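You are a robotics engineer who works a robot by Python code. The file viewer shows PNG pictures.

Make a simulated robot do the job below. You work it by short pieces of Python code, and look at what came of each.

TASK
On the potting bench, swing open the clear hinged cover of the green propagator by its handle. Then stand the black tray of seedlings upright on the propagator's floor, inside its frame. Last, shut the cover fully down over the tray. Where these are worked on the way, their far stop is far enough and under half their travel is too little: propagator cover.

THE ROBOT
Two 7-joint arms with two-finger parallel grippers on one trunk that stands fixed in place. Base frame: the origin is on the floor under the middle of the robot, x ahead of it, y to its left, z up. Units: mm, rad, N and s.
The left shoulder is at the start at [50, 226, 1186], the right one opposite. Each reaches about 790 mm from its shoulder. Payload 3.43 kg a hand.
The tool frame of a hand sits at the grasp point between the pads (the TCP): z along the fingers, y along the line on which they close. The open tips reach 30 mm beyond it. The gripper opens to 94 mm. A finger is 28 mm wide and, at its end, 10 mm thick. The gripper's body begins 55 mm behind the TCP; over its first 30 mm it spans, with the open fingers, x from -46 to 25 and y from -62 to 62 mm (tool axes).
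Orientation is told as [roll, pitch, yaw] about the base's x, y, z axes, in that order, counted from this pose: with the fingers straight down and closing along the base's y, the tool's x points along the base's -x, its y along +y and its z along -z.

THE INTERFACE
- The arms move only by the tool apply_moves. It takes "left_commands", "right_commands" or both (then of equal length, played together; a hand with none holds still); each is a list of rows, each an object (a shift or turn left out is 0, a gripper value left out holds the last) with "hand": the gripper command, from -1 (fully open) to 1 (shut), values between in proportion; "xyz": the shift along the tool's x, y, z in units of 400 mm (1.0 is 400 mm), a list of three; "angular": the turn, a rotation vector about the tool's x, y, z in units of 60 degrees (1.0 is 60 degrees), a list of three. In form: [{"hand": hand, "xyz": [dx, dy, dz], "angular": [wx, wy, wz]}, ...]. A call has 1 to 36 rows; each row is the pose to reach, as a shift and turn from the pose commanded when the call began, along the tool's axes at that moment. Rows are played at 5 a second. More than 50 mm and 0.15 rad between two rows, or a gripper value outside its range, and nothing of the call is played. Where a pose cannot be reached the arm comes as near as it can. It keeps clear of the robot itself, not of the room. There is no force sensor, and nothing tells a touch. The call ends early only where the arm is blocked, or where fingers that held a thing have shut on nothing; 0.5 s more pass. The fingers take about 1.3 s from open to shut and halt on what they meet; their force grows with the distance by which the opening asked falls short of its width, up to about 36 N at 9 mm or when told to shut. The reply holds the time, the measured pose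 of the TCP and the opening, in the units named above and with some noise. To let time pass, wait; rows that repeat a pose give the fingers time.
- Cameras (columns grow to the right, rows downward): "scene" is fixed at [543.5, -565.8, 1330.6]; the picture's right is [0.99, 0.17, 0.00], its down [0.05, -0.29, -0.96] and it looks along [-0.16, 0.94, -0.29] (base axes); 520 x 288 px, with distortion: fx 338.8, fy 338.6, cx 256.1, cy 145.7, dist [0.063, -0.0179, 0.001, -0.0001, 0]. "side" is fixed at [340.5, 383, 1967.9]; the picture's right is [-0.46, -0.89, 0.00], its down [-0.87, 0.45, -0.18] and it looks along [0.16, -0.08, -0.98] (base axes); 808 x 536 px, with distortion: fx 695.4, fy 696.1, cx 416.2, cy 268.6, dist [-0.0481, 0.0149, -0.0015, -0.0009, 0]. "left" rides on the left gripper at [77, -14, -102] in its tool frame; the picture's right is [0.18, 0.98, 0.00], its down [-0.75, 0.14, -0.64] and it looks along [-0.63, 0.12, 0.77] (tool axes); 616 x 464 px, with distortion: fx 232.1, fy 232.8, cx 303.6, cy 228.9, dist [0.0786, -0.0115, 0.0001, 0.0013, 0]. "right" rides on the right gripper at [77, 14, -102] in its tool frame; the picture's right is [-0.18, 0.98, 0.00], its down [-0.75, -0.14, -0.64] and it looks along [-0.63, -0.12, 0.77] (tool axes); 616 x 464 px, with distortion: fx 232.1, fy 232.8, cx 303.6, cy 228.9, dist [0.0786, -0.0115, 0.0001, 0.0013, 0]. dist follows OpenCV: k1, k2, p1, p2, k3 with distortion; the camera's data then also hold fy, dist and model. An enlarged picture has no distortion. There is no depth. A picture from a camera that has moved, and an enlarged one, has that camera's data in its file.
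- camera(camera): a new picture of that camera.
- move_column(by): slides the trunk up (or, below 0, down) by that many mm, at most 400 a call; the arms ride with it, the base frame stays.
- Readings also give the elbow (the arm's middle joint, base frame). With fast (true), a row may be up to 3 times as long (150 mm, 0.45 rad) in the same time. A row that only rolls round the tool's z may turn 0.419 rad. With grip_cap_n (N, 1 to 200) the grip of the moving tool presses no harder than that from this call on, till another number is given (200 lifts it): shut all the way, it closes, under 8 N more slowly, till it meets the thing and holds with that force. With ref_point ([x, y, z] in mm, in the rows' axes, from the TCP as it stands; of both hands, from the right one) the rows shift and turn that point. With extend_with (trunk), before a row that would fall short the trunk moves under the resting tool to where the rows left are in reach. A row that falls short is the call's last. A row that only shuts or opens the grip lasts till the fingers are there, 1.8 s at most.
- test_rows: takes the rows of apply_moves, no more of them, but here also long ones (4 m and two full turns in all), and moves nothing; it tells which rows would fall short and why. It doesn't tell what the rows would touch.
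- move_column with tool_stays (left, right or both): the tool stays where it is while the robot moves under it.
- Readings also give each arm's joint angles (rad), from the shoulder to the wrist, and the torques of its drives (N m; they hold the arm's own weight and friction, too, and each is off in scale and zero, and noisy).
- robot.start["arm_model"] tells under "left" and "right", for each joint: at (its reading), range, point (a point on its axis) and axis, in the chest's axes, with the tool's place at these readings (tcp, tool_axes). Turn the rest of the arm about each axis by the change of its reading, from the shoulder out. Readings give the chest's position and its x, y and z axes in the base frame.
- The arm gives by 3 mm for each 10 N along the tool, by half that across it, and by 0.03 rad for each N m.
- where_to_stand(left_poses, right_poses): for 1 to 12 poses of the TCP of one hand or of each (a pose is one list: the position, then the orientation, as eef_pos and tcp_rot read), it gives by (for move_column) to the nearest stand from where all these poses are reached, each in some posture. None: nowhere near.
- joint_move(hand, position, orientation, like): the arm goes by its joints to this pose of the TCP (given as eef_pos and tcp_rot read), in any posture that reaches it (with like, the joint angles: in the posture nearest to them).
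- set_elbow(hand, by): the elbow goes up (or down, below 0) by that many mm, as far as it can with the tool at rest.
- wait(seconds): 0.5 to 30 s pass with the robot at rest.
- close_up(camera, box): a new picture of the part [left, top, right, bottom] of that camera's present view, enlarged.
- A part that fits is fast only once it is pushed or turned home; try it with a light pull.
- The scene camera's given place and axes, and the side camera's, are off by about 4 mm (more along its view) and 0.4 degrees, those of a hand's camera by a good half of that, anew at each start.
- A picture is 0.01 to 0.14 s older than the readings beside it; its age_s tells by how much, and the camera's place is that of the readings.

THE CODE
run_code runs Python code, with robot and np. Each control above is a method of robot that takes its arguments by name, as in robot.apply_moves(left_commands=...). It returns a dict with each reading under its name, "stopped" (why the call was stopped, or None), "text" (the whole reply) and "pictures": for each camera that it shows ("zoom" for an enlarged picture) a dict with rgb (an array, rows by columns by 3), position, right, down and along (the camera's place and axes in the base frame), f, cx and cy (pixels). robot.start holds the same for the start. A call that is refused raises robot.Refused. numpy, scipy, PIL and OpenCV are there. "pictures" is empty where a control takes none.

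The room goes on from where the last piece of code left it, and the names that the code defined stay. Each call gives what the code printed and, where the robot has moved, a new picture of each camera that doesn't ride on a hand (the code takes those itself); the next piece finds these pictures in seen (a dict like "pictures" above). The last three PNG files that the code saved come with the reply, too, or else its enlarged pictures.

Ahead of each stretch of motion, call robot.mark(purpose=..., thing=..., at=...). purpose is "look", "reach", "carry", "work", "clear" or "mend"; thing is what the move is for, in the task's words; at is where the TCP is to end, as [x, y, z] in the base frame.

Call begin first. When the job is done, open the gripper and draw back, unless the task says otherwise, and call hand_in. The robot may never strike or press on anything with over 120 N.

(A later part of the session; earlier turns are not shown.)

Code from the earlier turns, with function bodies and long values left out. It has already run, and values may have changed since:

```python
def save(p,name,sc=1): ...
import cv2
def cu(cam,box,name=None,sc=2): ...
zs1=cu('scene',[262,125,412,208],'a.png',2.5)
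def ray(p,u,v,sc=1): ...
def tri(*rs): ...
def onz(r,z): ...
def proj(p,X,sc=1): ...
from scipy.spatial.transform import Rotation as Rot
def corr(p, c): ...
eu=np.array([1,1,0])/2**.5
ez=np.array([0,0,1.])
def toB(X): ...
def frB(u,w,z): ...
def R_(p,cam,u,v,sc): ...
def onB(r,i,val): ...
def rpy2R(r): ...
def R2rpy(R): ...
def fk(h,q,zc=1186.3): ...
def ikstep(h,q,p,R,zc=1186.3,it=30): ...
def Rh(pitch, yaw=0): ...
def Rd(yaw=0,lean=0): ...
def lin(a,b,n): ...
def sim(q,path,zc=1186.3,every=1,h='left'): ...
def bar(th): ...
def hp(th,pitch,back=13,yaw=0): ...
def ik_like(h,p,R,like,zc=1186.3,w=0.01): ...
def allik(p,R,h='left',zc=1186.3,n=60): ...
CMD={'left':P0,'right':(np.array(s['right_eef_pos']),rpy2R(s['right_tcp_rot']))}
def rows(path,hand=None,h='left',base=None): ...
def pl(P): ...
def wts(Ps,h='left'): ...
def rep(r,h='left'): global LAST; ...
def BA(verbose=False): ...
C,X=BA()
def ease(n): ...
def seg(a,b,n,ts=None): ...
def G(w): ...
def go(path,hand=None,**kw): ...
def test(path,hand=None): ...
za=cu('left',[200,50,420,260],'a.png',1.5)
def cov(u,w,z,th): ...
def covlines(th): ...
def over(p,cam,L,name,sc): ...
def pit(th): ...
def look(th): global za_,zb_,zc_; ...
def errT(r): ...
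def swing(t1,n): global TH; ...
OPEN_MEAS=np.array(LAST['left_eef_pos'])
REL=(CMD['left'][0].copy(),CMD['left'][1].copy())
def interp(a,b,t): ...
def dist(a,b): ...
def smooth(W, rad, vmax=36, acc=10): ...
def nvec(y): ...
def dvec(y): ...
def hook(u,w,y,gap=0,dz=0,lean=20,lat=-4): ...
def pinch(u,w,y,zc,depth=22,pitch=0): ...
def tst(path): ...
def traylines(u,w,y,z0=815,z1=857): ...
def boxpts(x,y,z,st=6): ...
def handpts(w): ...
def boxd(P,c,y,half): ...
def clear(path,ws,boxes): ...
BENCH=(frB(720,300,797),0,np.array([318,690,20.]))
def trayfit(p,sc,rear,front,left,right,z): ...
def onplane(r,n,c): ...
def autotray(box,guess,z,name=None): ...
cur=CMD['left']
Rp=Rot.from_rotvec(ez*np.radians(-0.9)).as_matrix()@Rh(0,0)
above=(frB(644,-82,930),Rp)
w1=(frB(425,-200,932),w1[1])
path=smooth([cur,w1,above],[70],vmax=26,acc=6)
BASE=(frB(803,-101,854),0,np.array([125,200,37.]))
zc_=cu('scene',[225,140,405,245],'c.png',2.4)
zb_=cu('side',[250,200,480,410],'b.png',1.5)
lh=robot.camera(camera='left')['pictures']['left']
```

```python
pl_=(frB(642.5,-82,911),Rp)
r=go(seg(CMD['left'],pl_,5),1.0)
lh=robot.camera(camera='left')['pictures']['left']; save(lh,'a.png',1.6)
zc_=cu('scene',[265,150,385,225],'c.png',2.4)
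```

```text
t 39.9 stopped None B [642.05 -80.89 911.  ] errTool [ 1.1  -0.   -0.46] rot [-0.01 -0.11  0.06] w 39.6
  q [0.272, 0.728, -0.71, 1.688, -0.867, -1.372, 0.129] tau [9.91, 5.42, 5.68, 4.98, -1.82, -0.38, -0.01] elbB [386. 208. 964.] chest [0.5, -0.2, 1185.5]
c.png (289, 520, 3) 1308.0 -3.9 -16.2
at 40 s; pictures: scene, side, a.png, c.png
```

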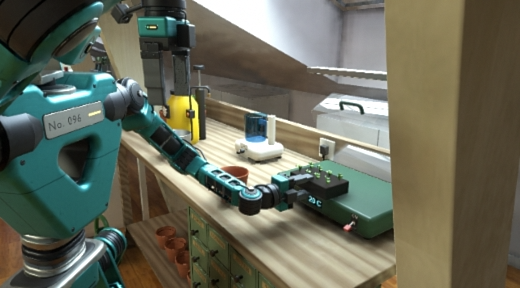

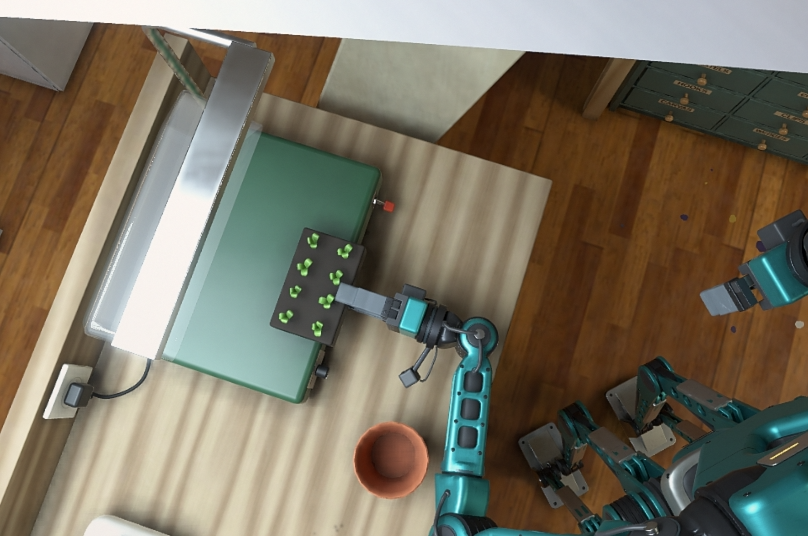

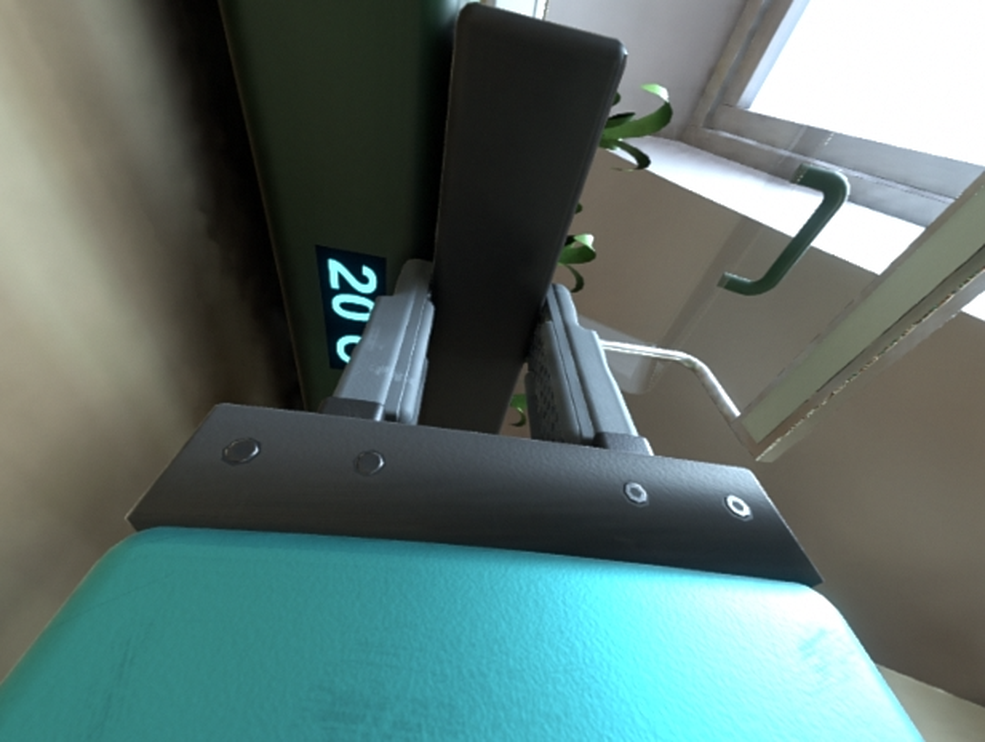

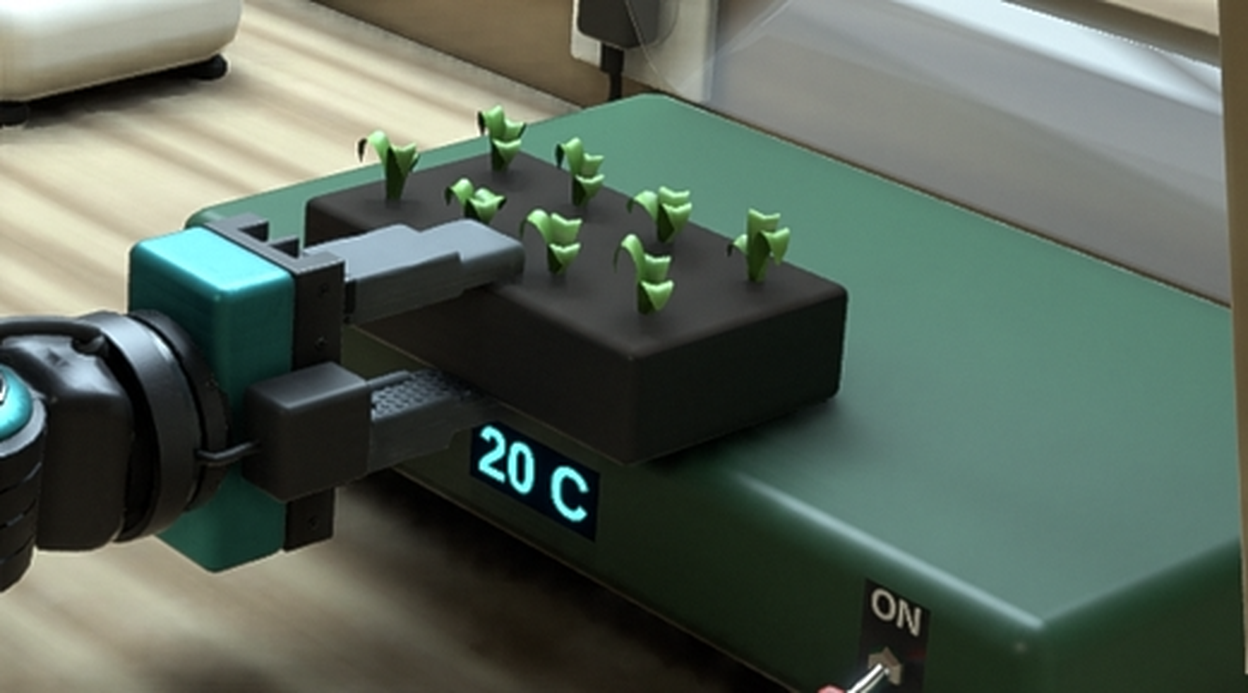

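```python
robot.mark(purpose='clear',thing='black tray of seedlings',at=frB(613,-82,910).tolist())
p0_=(frB(642.5,-82,909.8),Rp); bk=(frB(613,-81.6,910.5),Rp)
go([p0_,p0_]+seg(p0_,bk,4),[1.0,G(56)]+[G(56)]*4)
zc_=cu('scene',[265,150,385,225],'c.png',2.4)
T5=autotray([250,200,430,360],(707,-81,0),928,'b.png')
```

```text
t 41.7 stopped None B [612.99 -81.53 909.6 ] errTool [ 0.07 -0.9  -0.01] rot [-0.01 -0.11  0.06] w 55.6
  q [0.23, 0.712, -0.724, 1.761, -0.902, -1.438, 0.106] tau [7.83, 4.4, 4.21, 4.9, -1.12, -0.21, -0.06] elbB [380. 208. 956.] chest [0.3, -0.4, 1185.5]
c.png (289, 520, 3) 1308.0 -3.9 -16.2
None (539, 808, 3) 2336.8 660.7 230.4
width 99.25208333333327 centre [706.97 -81.76   0.  ] yaw 0.2611135785101399
at 42 s; pictures: scene, side, c.png, b.png
```

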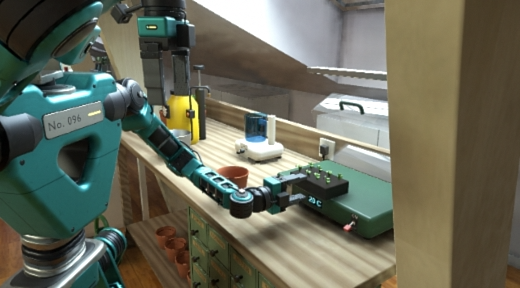

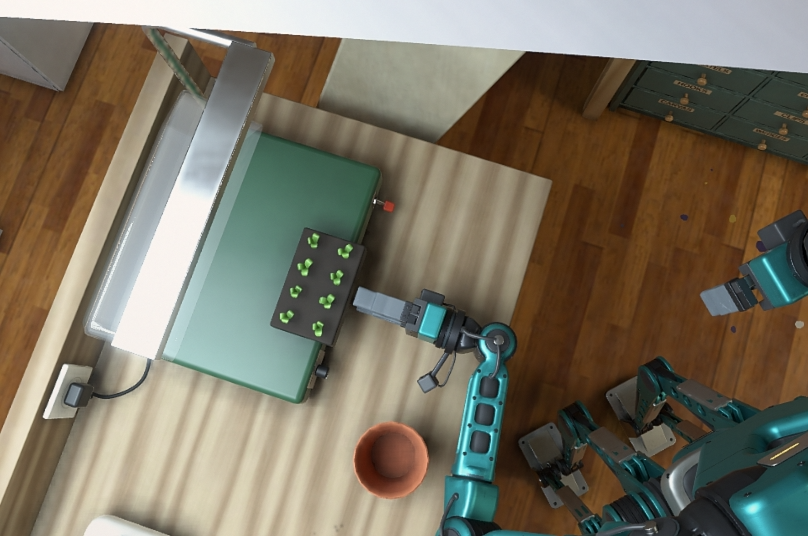

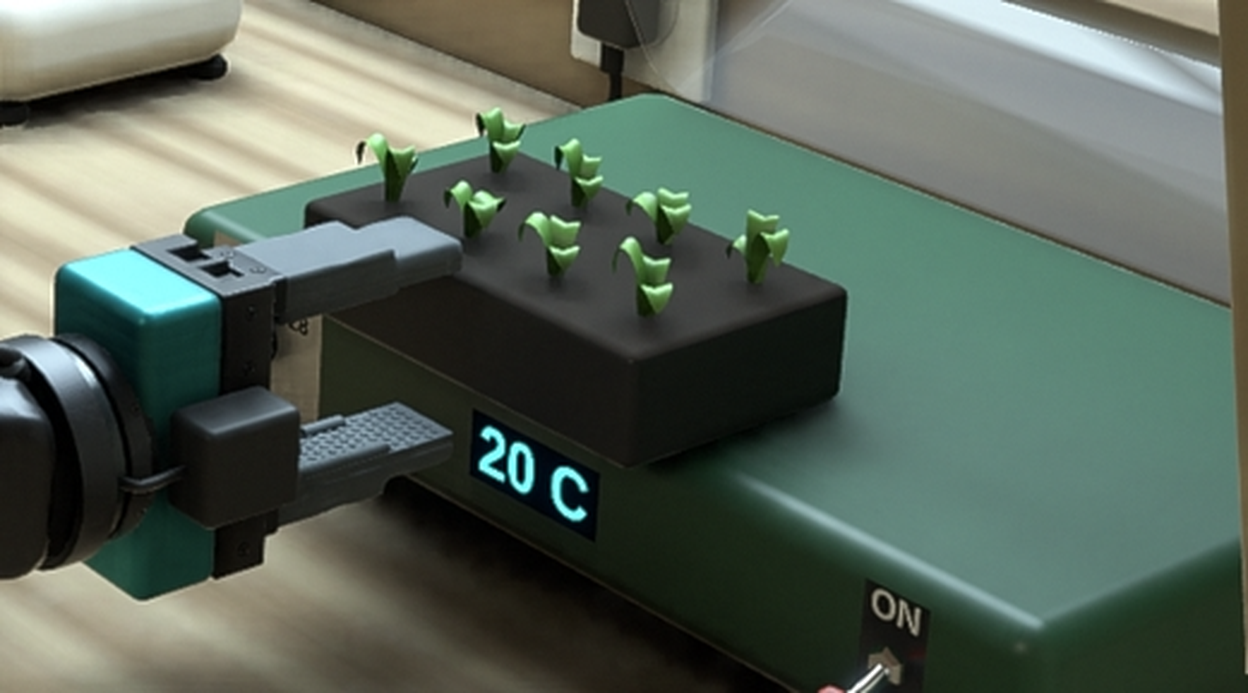

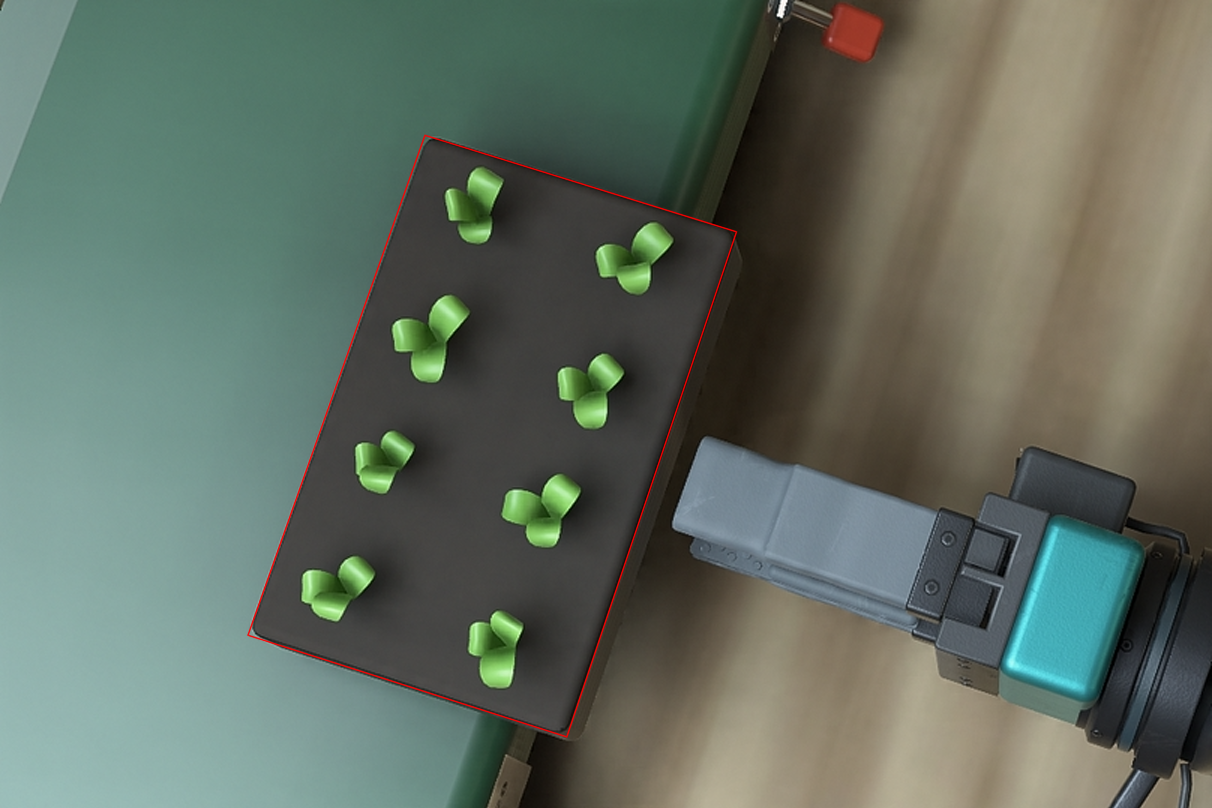

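```python
Rq=Rh(15,0)
def push(uf): return (frB(uf,T5[1],919)-Rq@np.array([0,10,30.]),Rq)
path=seg(CMD['left'],push(645),5)+seg(push(645),push(752),11)
print(tst(path)); q=sim(np.array(LAST['left_joint angles']),path,every=4)
clear(path[4::3],0,[BENCH,BASE])
robot.mark(purpose='work',thing='black tray of seedlings',at=path[-1][0].tolist())
go(path,1.0)
zc_=cu('scene',[265,130,405,225],'c.png',2.4)
T6=autotray([160,150,420,390],(802,-82,0),928,'b.png')
```

```text
every row is in reach
3 [613. -82. 916.] [ 0.24  0.73 -0.63  1.88 -0.6  -1.47 -0.07] e0.000 elb [383. 210. 963.] wr [429. -81. 961.]
7 [633. -82. 917.] [ 0.28  0.74 -0.61  1.84 -0.54 -1.43 -0.09] e0.000 elb [389. 207. 967.] wr [449. -82. 966.]
11 [688. -82. 917.] [ 0.36  0.74 -0.58  1.66 -0.48 -1.28 -0.09] e0.000 elb [404. 195. 977.] wr [505. -82. 966.]
15 [720. -82. 917.] [ 0.42  0.74 -0.58  1.55 -0.46 -1.2  -0.1 ] e0.000 elb [412. 185. 982.] wr [537. -82. 966.]
0 [613. -82. 917.] [62, 39] | 1 [633. -82. 917.] [62, 20] | 2 [674. -82. 917.] [62, 8] | 3 [711. -82. 917.] [62, 8] | 
t 45.2 stopped None B [720.12 -82.87 916.7 ] errTool [-1.11 -0.47 -0.2 ] rot [ 0.11 -0.14  0.04] w 0.0
  q [0.428, 0.745, -0.585, 1.552, -0.452, -1.199, -0.098] tau [10.75, 5.62, 5.18, 4.3, -0.96, 0.14, 0.02] elbB [415. 182. 983.] chest [0.2, -0.5, 1185.2]
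c.png (289, 520, 3) 1033.7 21.8 47.7
None (539, 808, 3) 1551.9 687.6 265.5
width 98.87802197802192 centre [803.76 -81.8    0.  ] yaw -0.11018419137131177
at 45 s; pictures: scene, side, c.png, b.png
```

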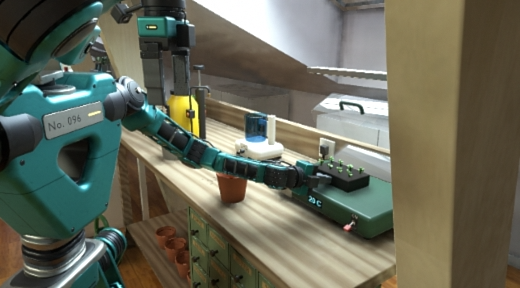

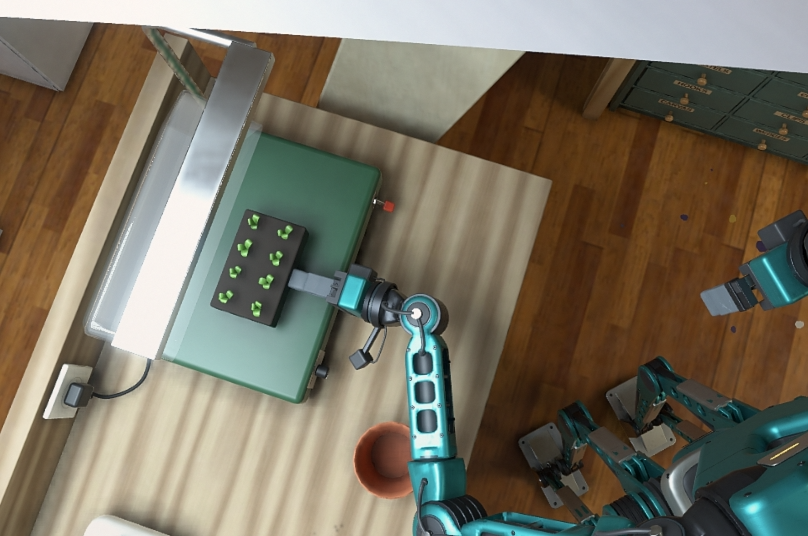

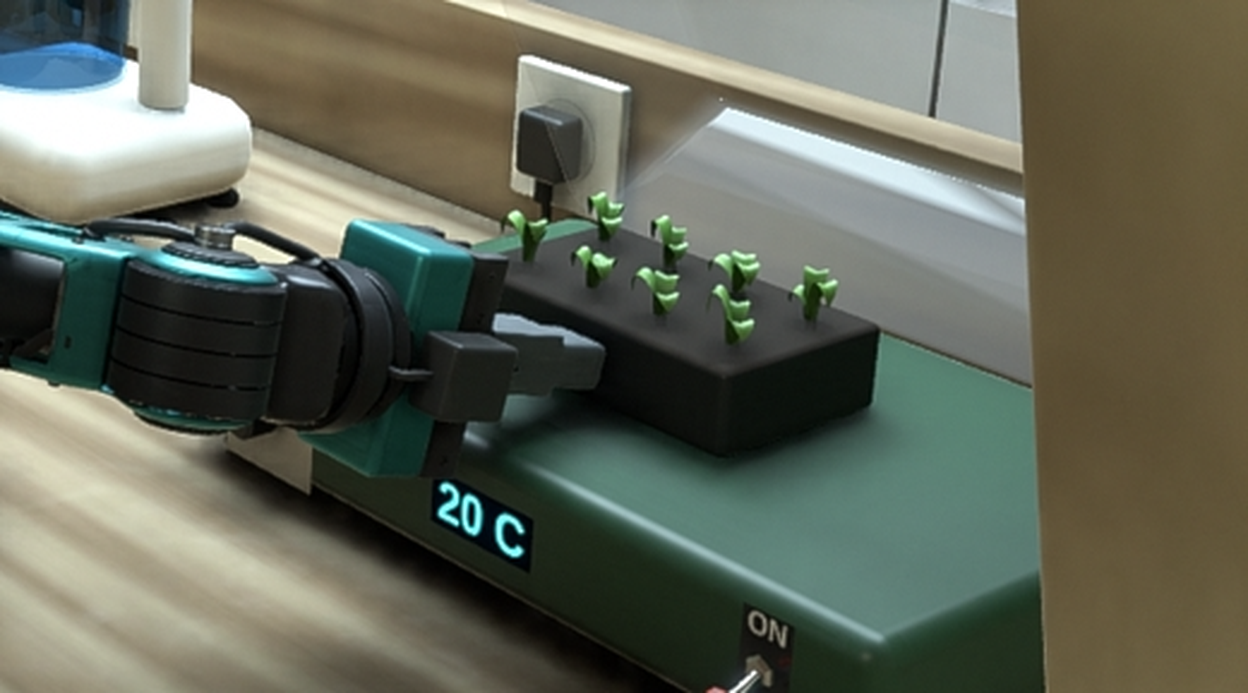

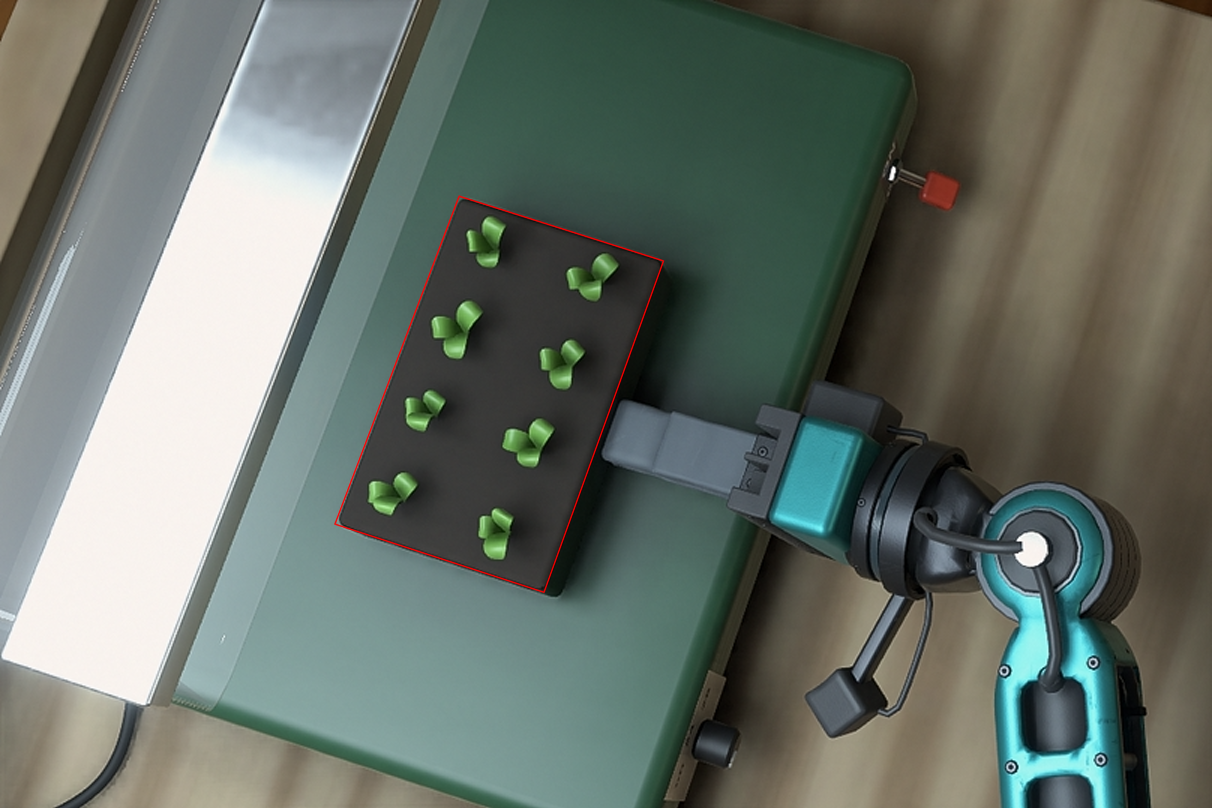

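```python
zc_=cu('scene',[270,60,410,170]); over(zc_,'scene',covlines(61.9)[:1],'c.png',2.2)
cur=CMD['left']
pre2=(REL[0]-REL[1][:,2]*38-ez*1,REL[1])
w1=(cur[0]-eu*22+ez*14,cur[1]); w2=(frB(715,-68,1140),REL[1])
path=smooth([cur,w1,w2,pre2],[20,70],acc=7); print(len(path),tst(path))
clear(path,24,[BASE,(frB(804,-82,926),0,np.array([50,80,35.])),(frB(830,-82,1110),0,np.array([18,165,14.]))])
robot.mark(purpose='reach',thing='propagator cover handle',at=OPEN_MEAS.tolist())
go(path,[1.0]*3+[G(24)]*(len(path)-3))
za_=cu('left',[200,50,420,260]); over(za_,'left',covlines(61.9)[:1],'a.png',1.5)
zb_=cu('scene',[290,75,390,135],'b.png',2.2)
```

```text
None (289, 520, 3) 892.2 41.5 224.9
13 every row is in reach
0 [717. -82. 919.] [0, 2, 173] | 1 [708. -82. 926.] [6, 11, 171] | 2 [700. -81. 941.] [21, 19, 160] | 3 [701. -80. 964.] [44, 22, 139] | 4 [703. -78. 993.] [69, 24, 114] | 5 [ 706.  -76. 1025.] [94, 43, 89] | 6 [ 708.  -73. 1058.] [121, 73, 72] | 7 [ 712.  -71. 1090.] [150, 106, 67] | 8 [ 722.  -70. 1118.] [174, 132, 58] | 9 [ 738.  -70. 1135.] [190, 137, 42] | 10 [ 754.  -71. 1143.] [197, 137, 26] | 11 [ 765.  -72. 1146.] [200, 136, 15] | 12 [ 769.  -72. 1146.] [200, 135, 11] | 
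t 48.1 stopped None B [ 767.85  -73.61 1146.  ] errTool [-1.92 -0.11 -0.47] rot [ 0.23  0.05 -0.2 ] w 24.1
  q [0.665, 0.981, -0.456, 1.714, -0.227, -1.038, -0.386] tau [11.11, 6.38, 6.57, 3.5, -0.81, 0.5, 0.0] elbB [ 455.  213. 1056.] chest [0.3, -0.4, 1185.5]
None (462, 616, 3) 529.5 294.4 391.2
b.png (289, 520, 3) 1634.6 -141.8 340.4
at 48 s; pictures: scene, side, c.png, a.png, b.png
```

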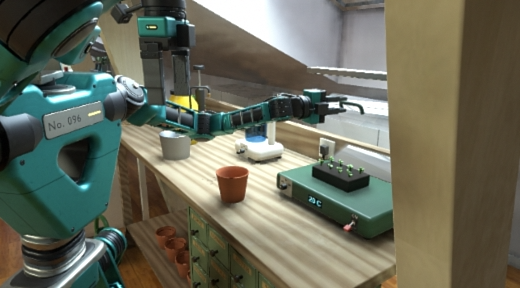

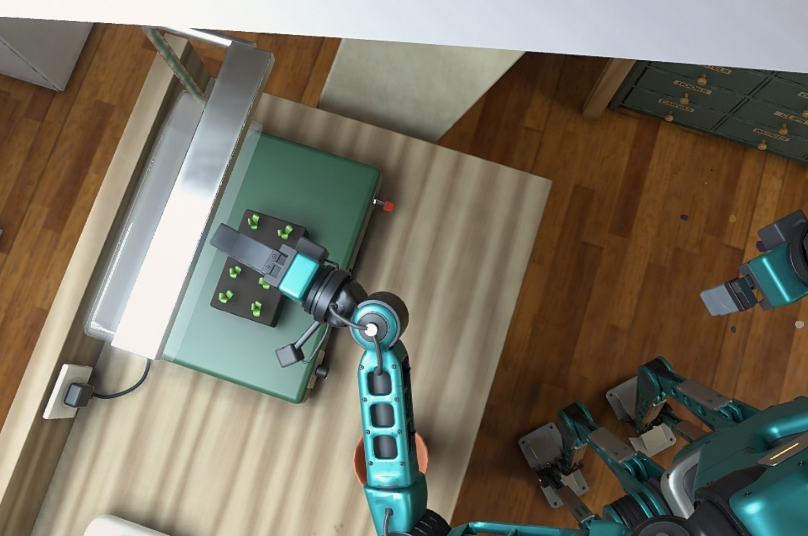

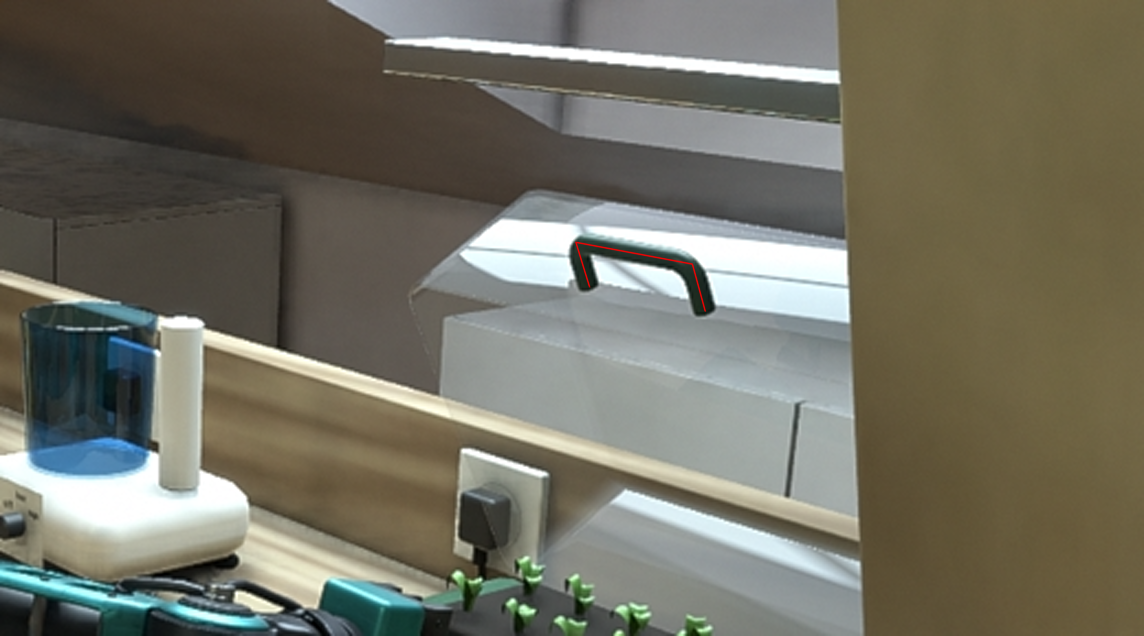

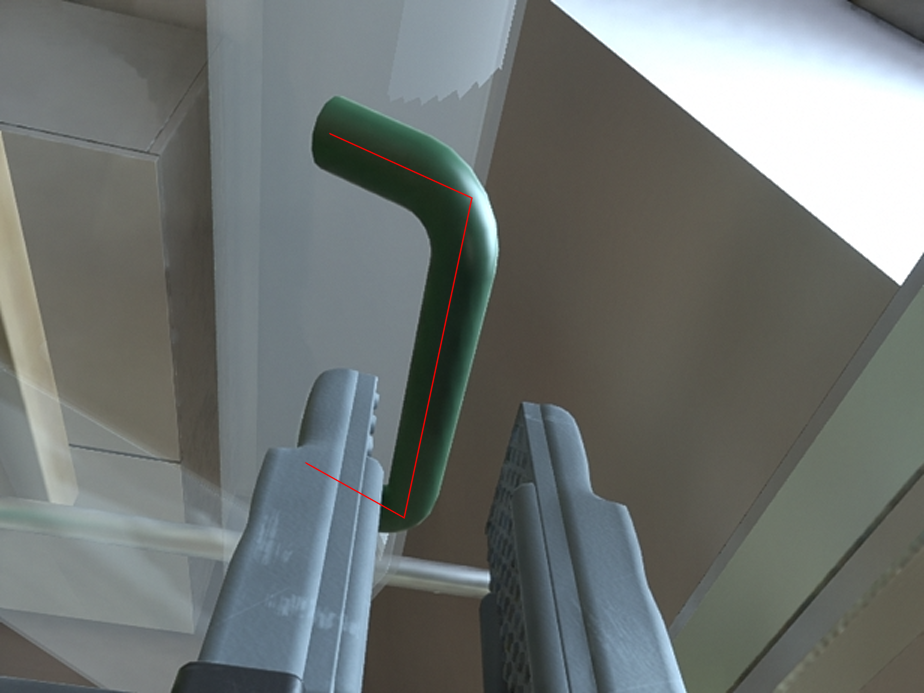

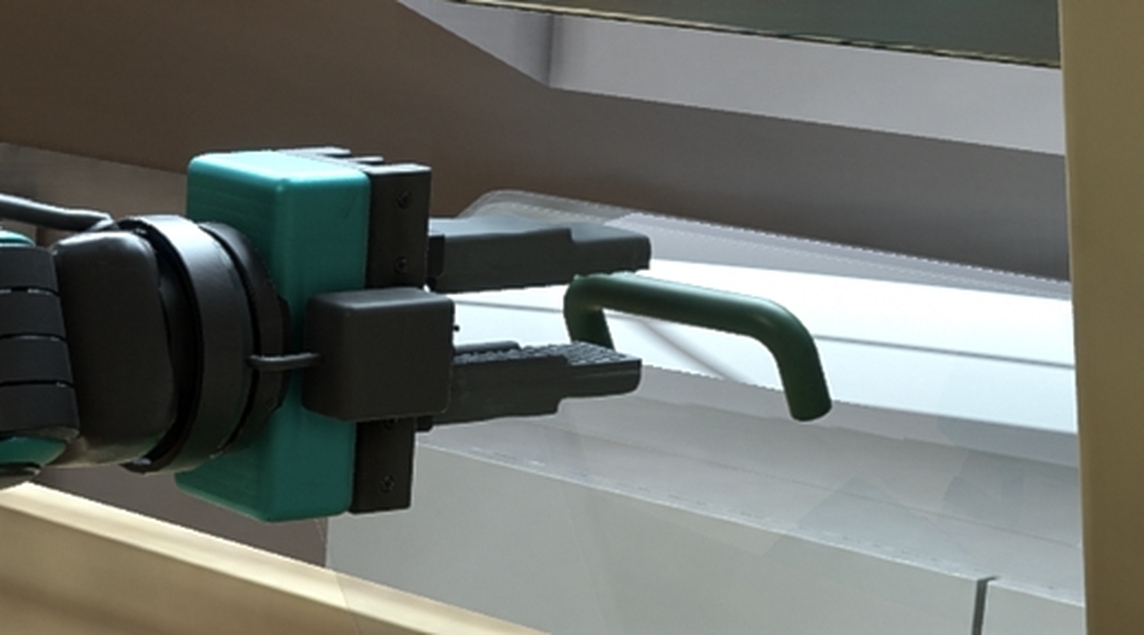

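```python
HG=np.array([926.3,891.]); BAR=np.array([653.3,917.7])
gh=hp(62.4,pit(62.4),14,-10); print(toB(gh[0]))
r=go(seg(CMD['left'],gh,5)+[gh],[G(24)]*3+[G(20)]*2+[1.0],grip_cap_n=15)
if 9<r['left_gripper_width']<14:
    robot.mark(purpose='work',thing='propagator cover',at=hp(0,10,14,-10)[0].tolist())
    n=21; k=np.arange(n); v=np.minimum(1,np.minimum((k+0.6)/4,(n-1-k+0.4)/6)); ths=62.4-(62.4+0.3)*np.cumsum(v)/v.sum()
    r=go([hp(t,pit(t),14+1.5*(1-t/62.4),-10) for t in ths],1.0)
za_=cu('left',[200,50,420,260],'a.png',1.5)
zb_=cu('side',[100,100,500,410],'b.png',1.8)
zc_=cu('scene',[262,125,412,208],'c.png',2.5)
```

```text
[ 809.69  -79.27 1145.25]
t 50.9 stopped None B [ 809.35  -80.61 1144.5 ] errTool [-1.38 -0.74 -0.11] rot [-0.06  0.05  0.65] w 11.5
  q [0.766, 0.915, -0.487, 1.513, -0.246, -0.909, -0.424] tau [15.86, 7.91, 8.19, 4.2, -1.16, 0.54, 0.17] elbB [ 464.  186. 1058.] chest [0.5, -0.3, 1185.5]
t 55.3 stopped None B [637.88 -79.27 921.5 ] errTool [-0.37  2.5  -0.63] rot [-0.81 -0.14  0.09] w 11.5
  q [0.187, 0.84, -0.595, 1.862, -0.632, -1.213, 0.031] tau [4.73, 6.0, 4.07, 2.25, 0.05, -0.11, 0.03] elbB [388. 241. 981.] chest [-0.1, -1.0, 1187.2]
a.png (462, 616, 3) 529.5 294.4 391.2
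b.png (539, 808, 3) 1196.8 606.5 292.3
c.png (289, 520, 3) 1181.2 -18.8 72.2
at 55 s; pictures: scene, side, a.png, b.png, c.png
```

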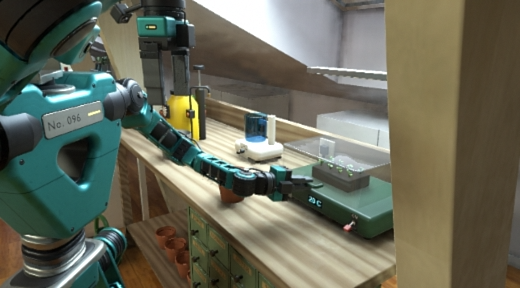

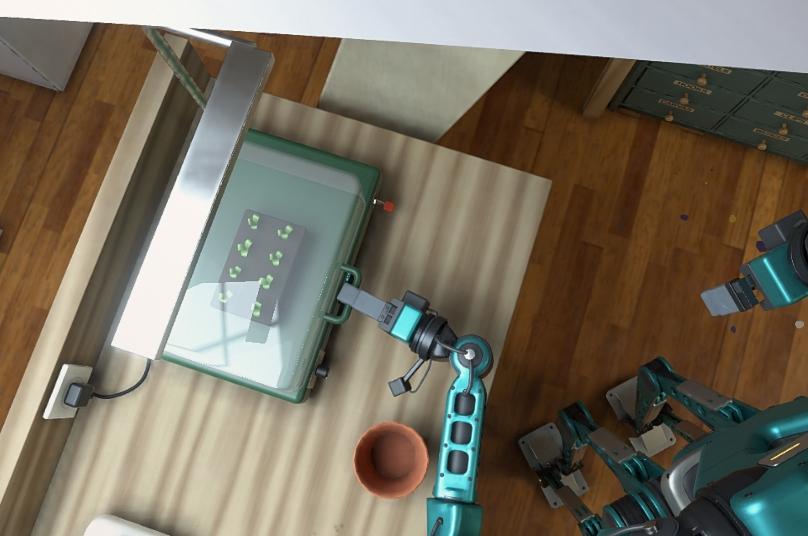

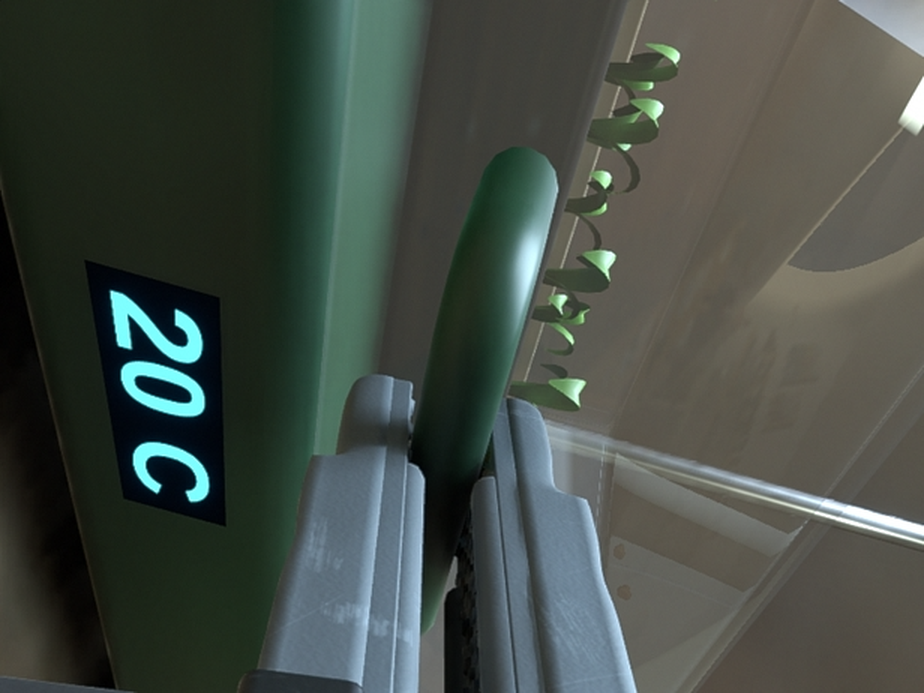

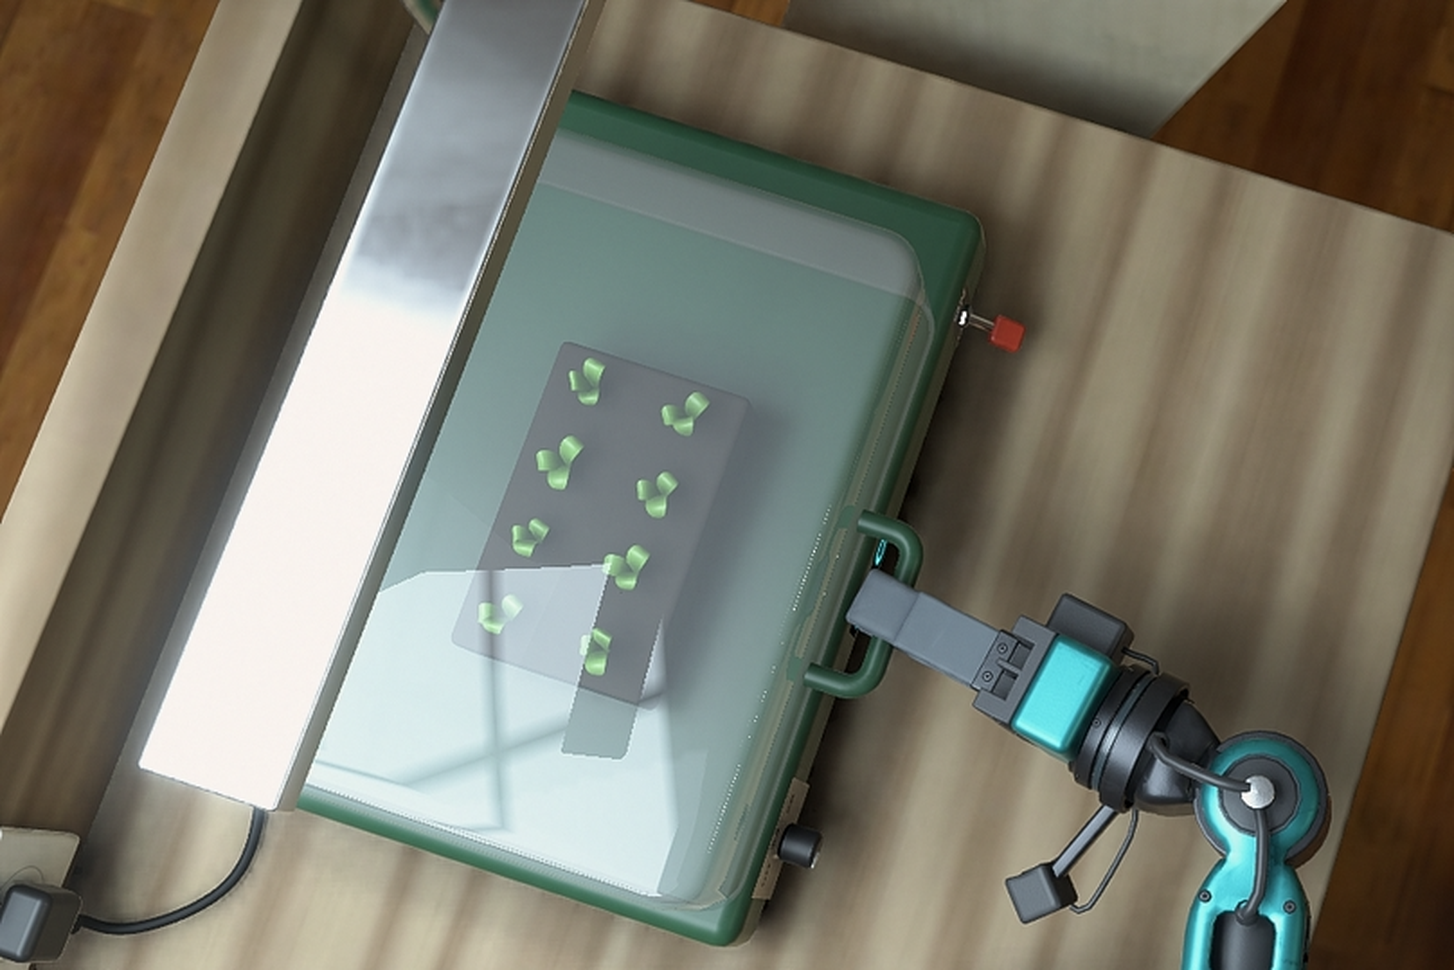

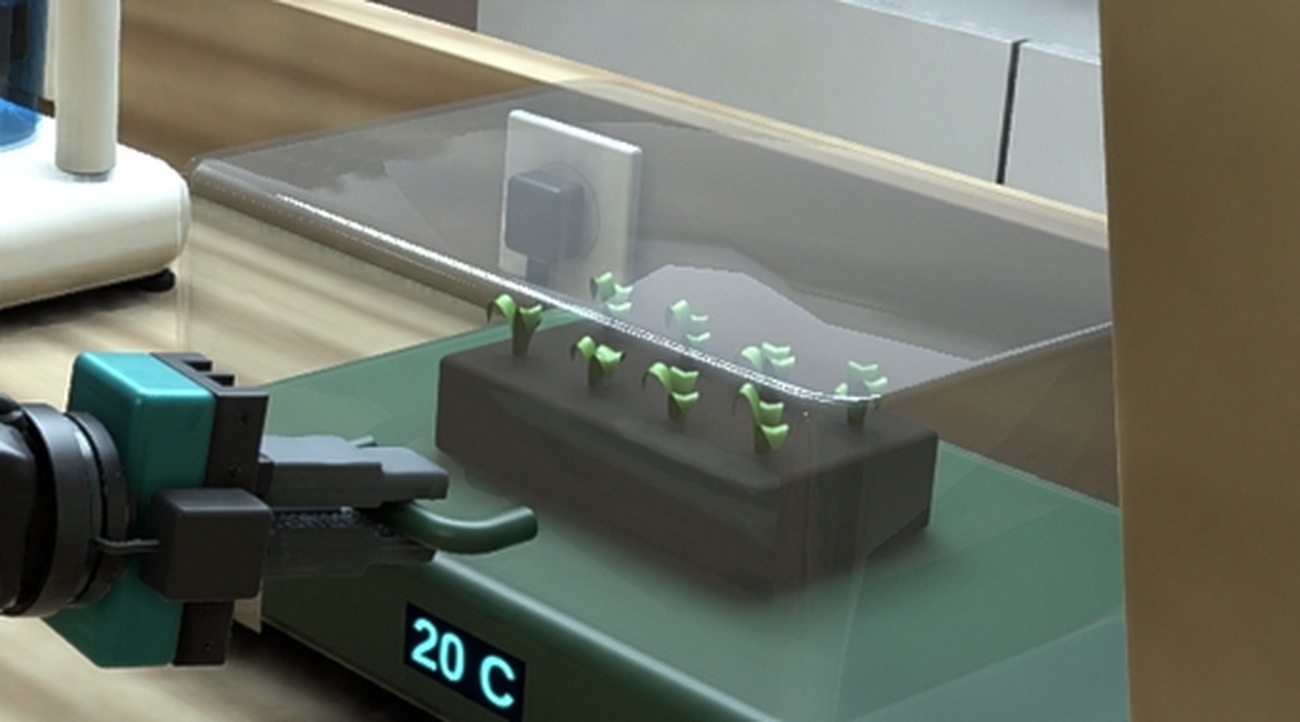

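```python
cur=CMD['left']; endp=(frB(530,-60,1000),Rh(16,-10))
robot.mark(purpose='clear',thing='propagator cover handle',at=endp[0].tolist())
path=[cur]+smooth([cur,(cur[0]-cur[1][:,2]*70+ez*2,cur[1]),endp],[35],vmax=28,acc=7)
print(len(path),tst(path))
go(path,[G(30)]*4+[-1]*(len(path)-4))
zb_=cu('side',[100,100,500,410],'b.png',1.8)
zc_=cu('scene',[262,125,412,208],'c.png',2.5)
za_=cu('scene',[262,185,412,275],'a.png',2.5)
def shift(a,b,box):
    A=np.array(a['rgb']).astype(np.uint8); Bm=np.array(b['rgb']).astype(np.uint8); k=5
    A=cv2.resize(A,None,fx=k,fy=k,interpolation=cv2.INTER_CUBIC); Bm=cv2.resize(Bm,None,fx=k,fy=k,interpolation=cv2.INTER_CUBIC)
    x0,y0,x1,y1=[int(v*2) for v in box]; m=cv2.matchTemplate(Bm[y0-30:y1+30,x0-30:x1+30],A[y0:y1,x0:x1],cv2.TM_CCOEFF_NORMED)
    return (np.array(cv2.minMaxLoc(m)[3])-30)/k
print('handle shift px',shift(zs1,zc_,(300,425,420,530)),'knob plate shift px',shift(zs1,zc_,(160,440,280,600)))
```

```text
11 every row is in reach
t 58.9 stopped None B [ 529.41  -58.76 1000.5 ] errTool [ 1.1   0.32 -0.91] rot [-0.19 -0.04  0.  ] w 94.3
  q [0.106, 0.892, -0.539, 2.4, -0.468, -1.628, -0.199] tau [5.62, 4.81, 4.24, 4.15, -1.07, 0.34, 0.01] elbB [386. 262. 992.] chest [-0.7, 0.1, 1186.3]
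b.png (539, 808, 3) 1196.8 606.5 292.3
c.png (289, 520, 3) 1181.2 -18.8 72.2
a.png (289, 520, 3) 1095.1 1.7 -125.3
handle shift px [-2.6  1. ] knob plate shift px [-2.4  1. ]
at 59 s; pictures: scene, side, b.png, c.png, a.png
```

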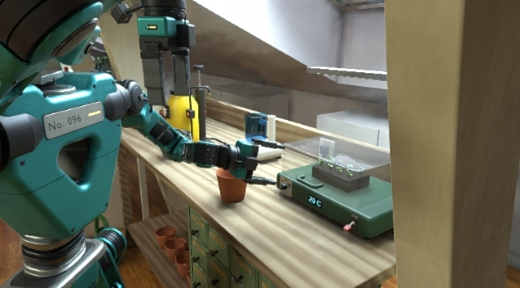

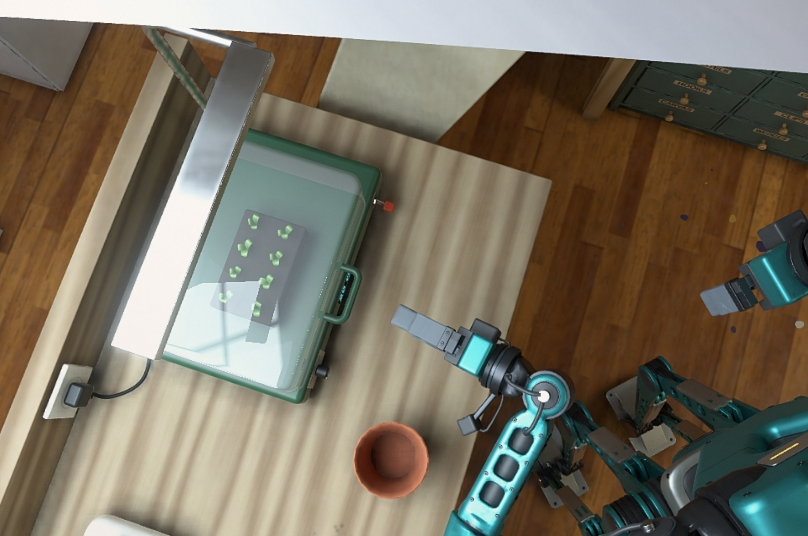

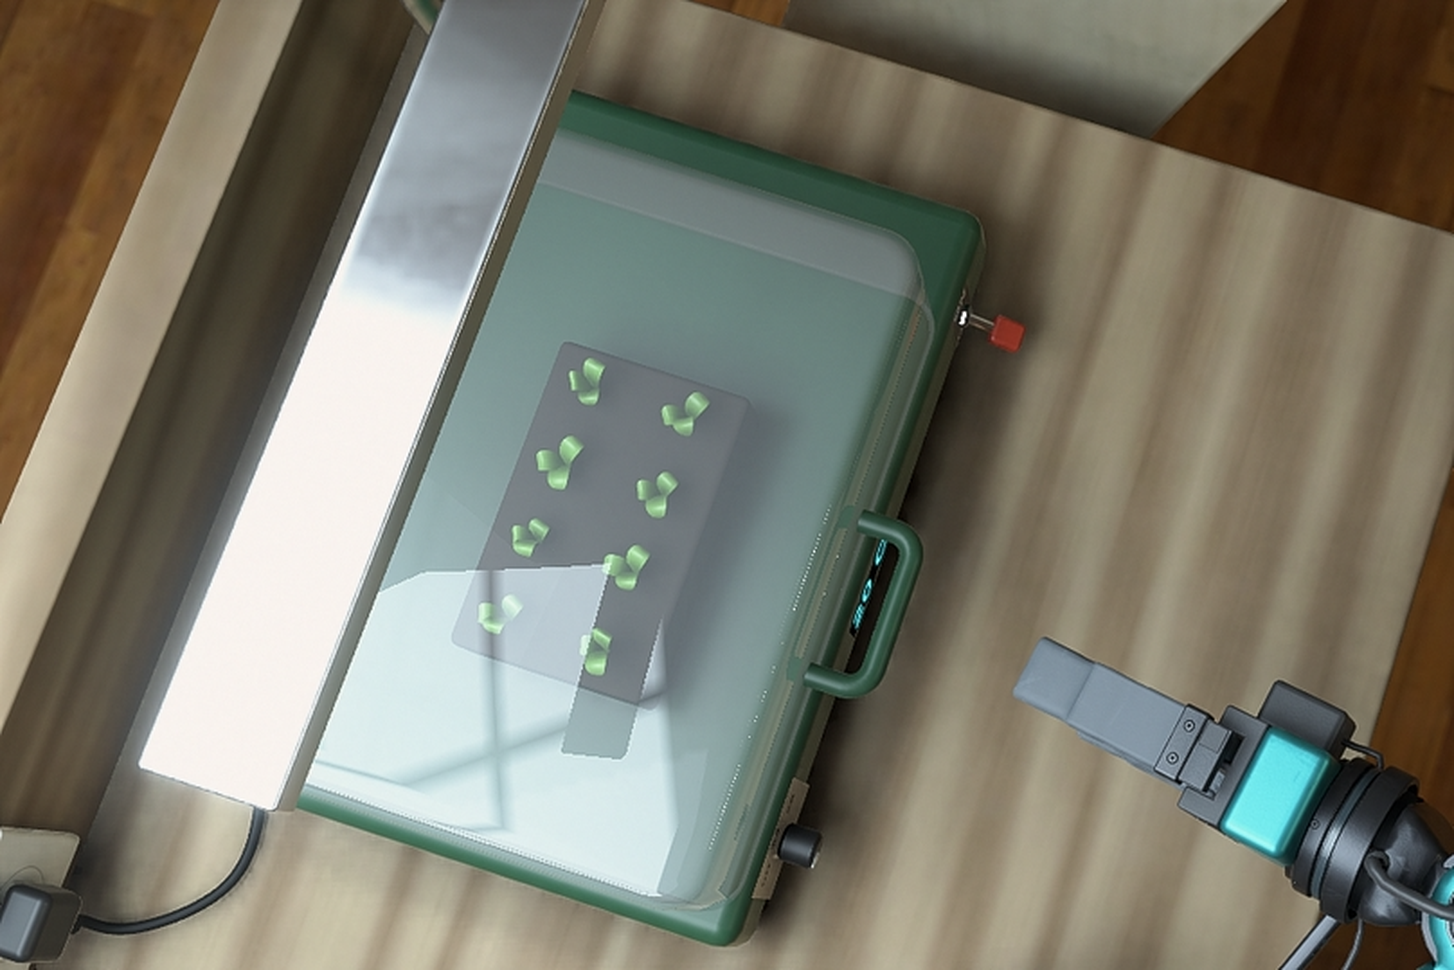

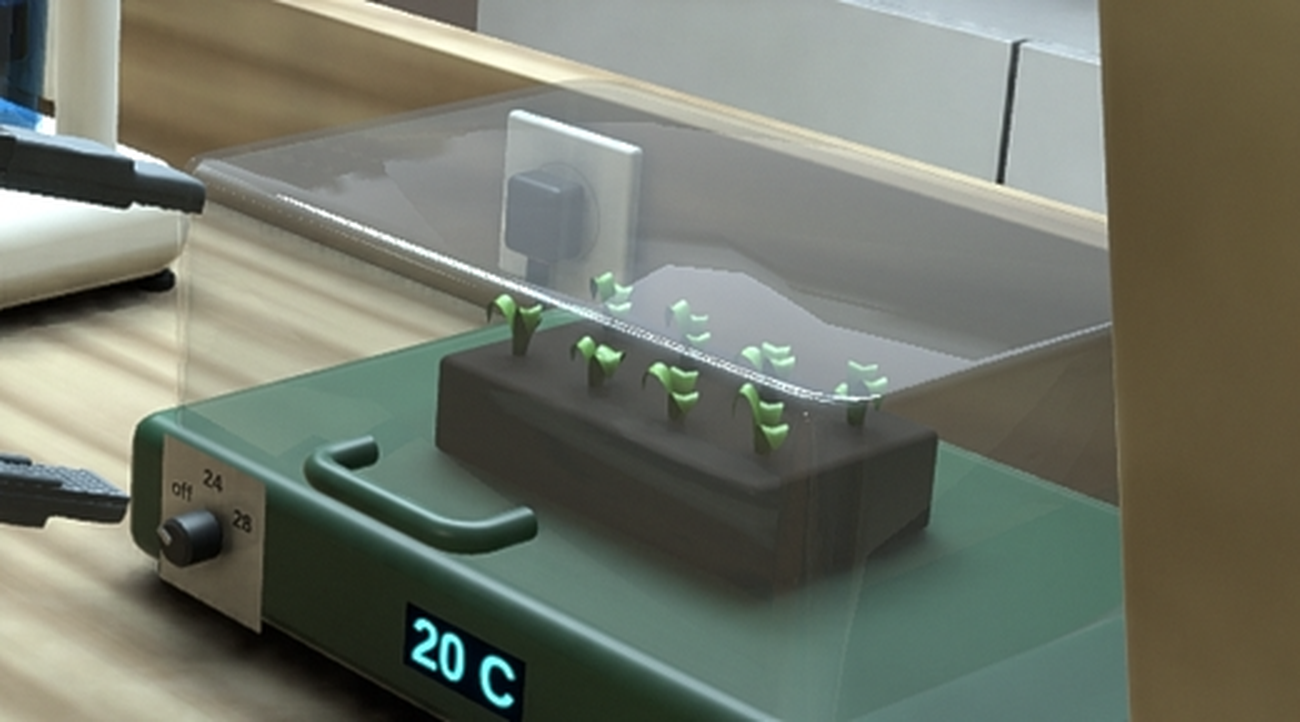

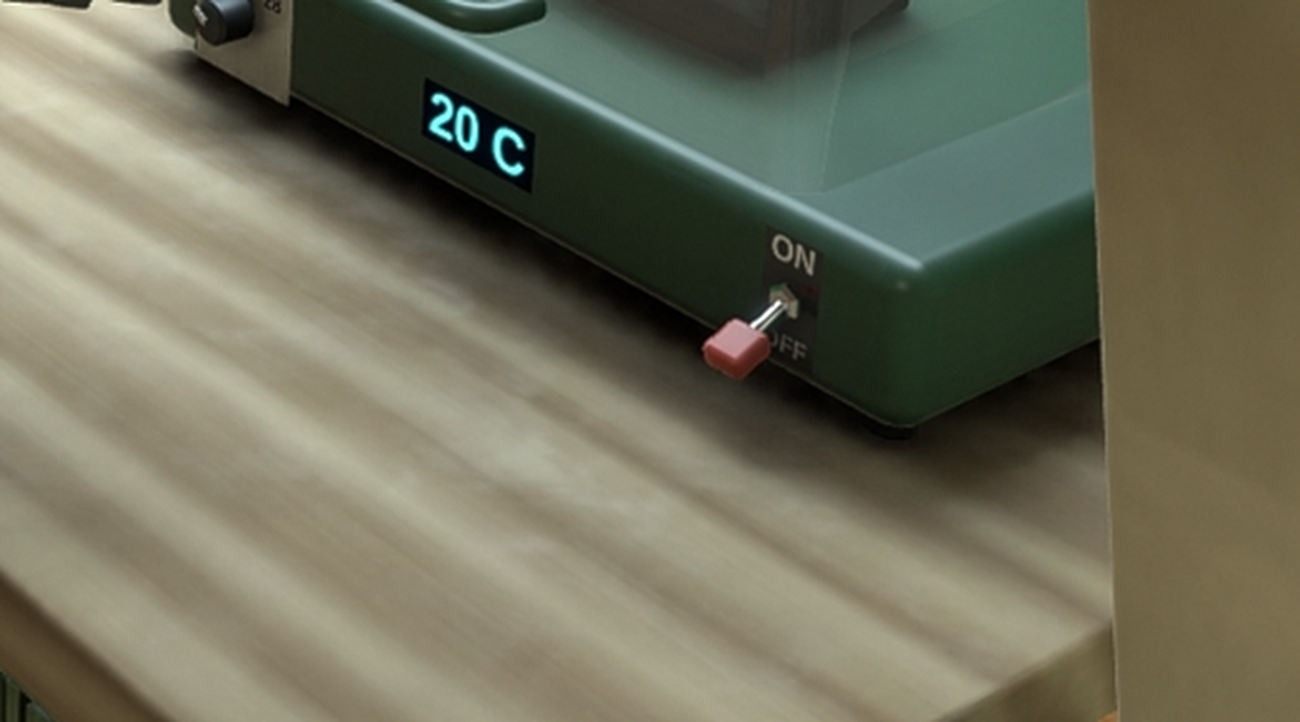

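Request:
hand_in()

```text
Handed in.
```

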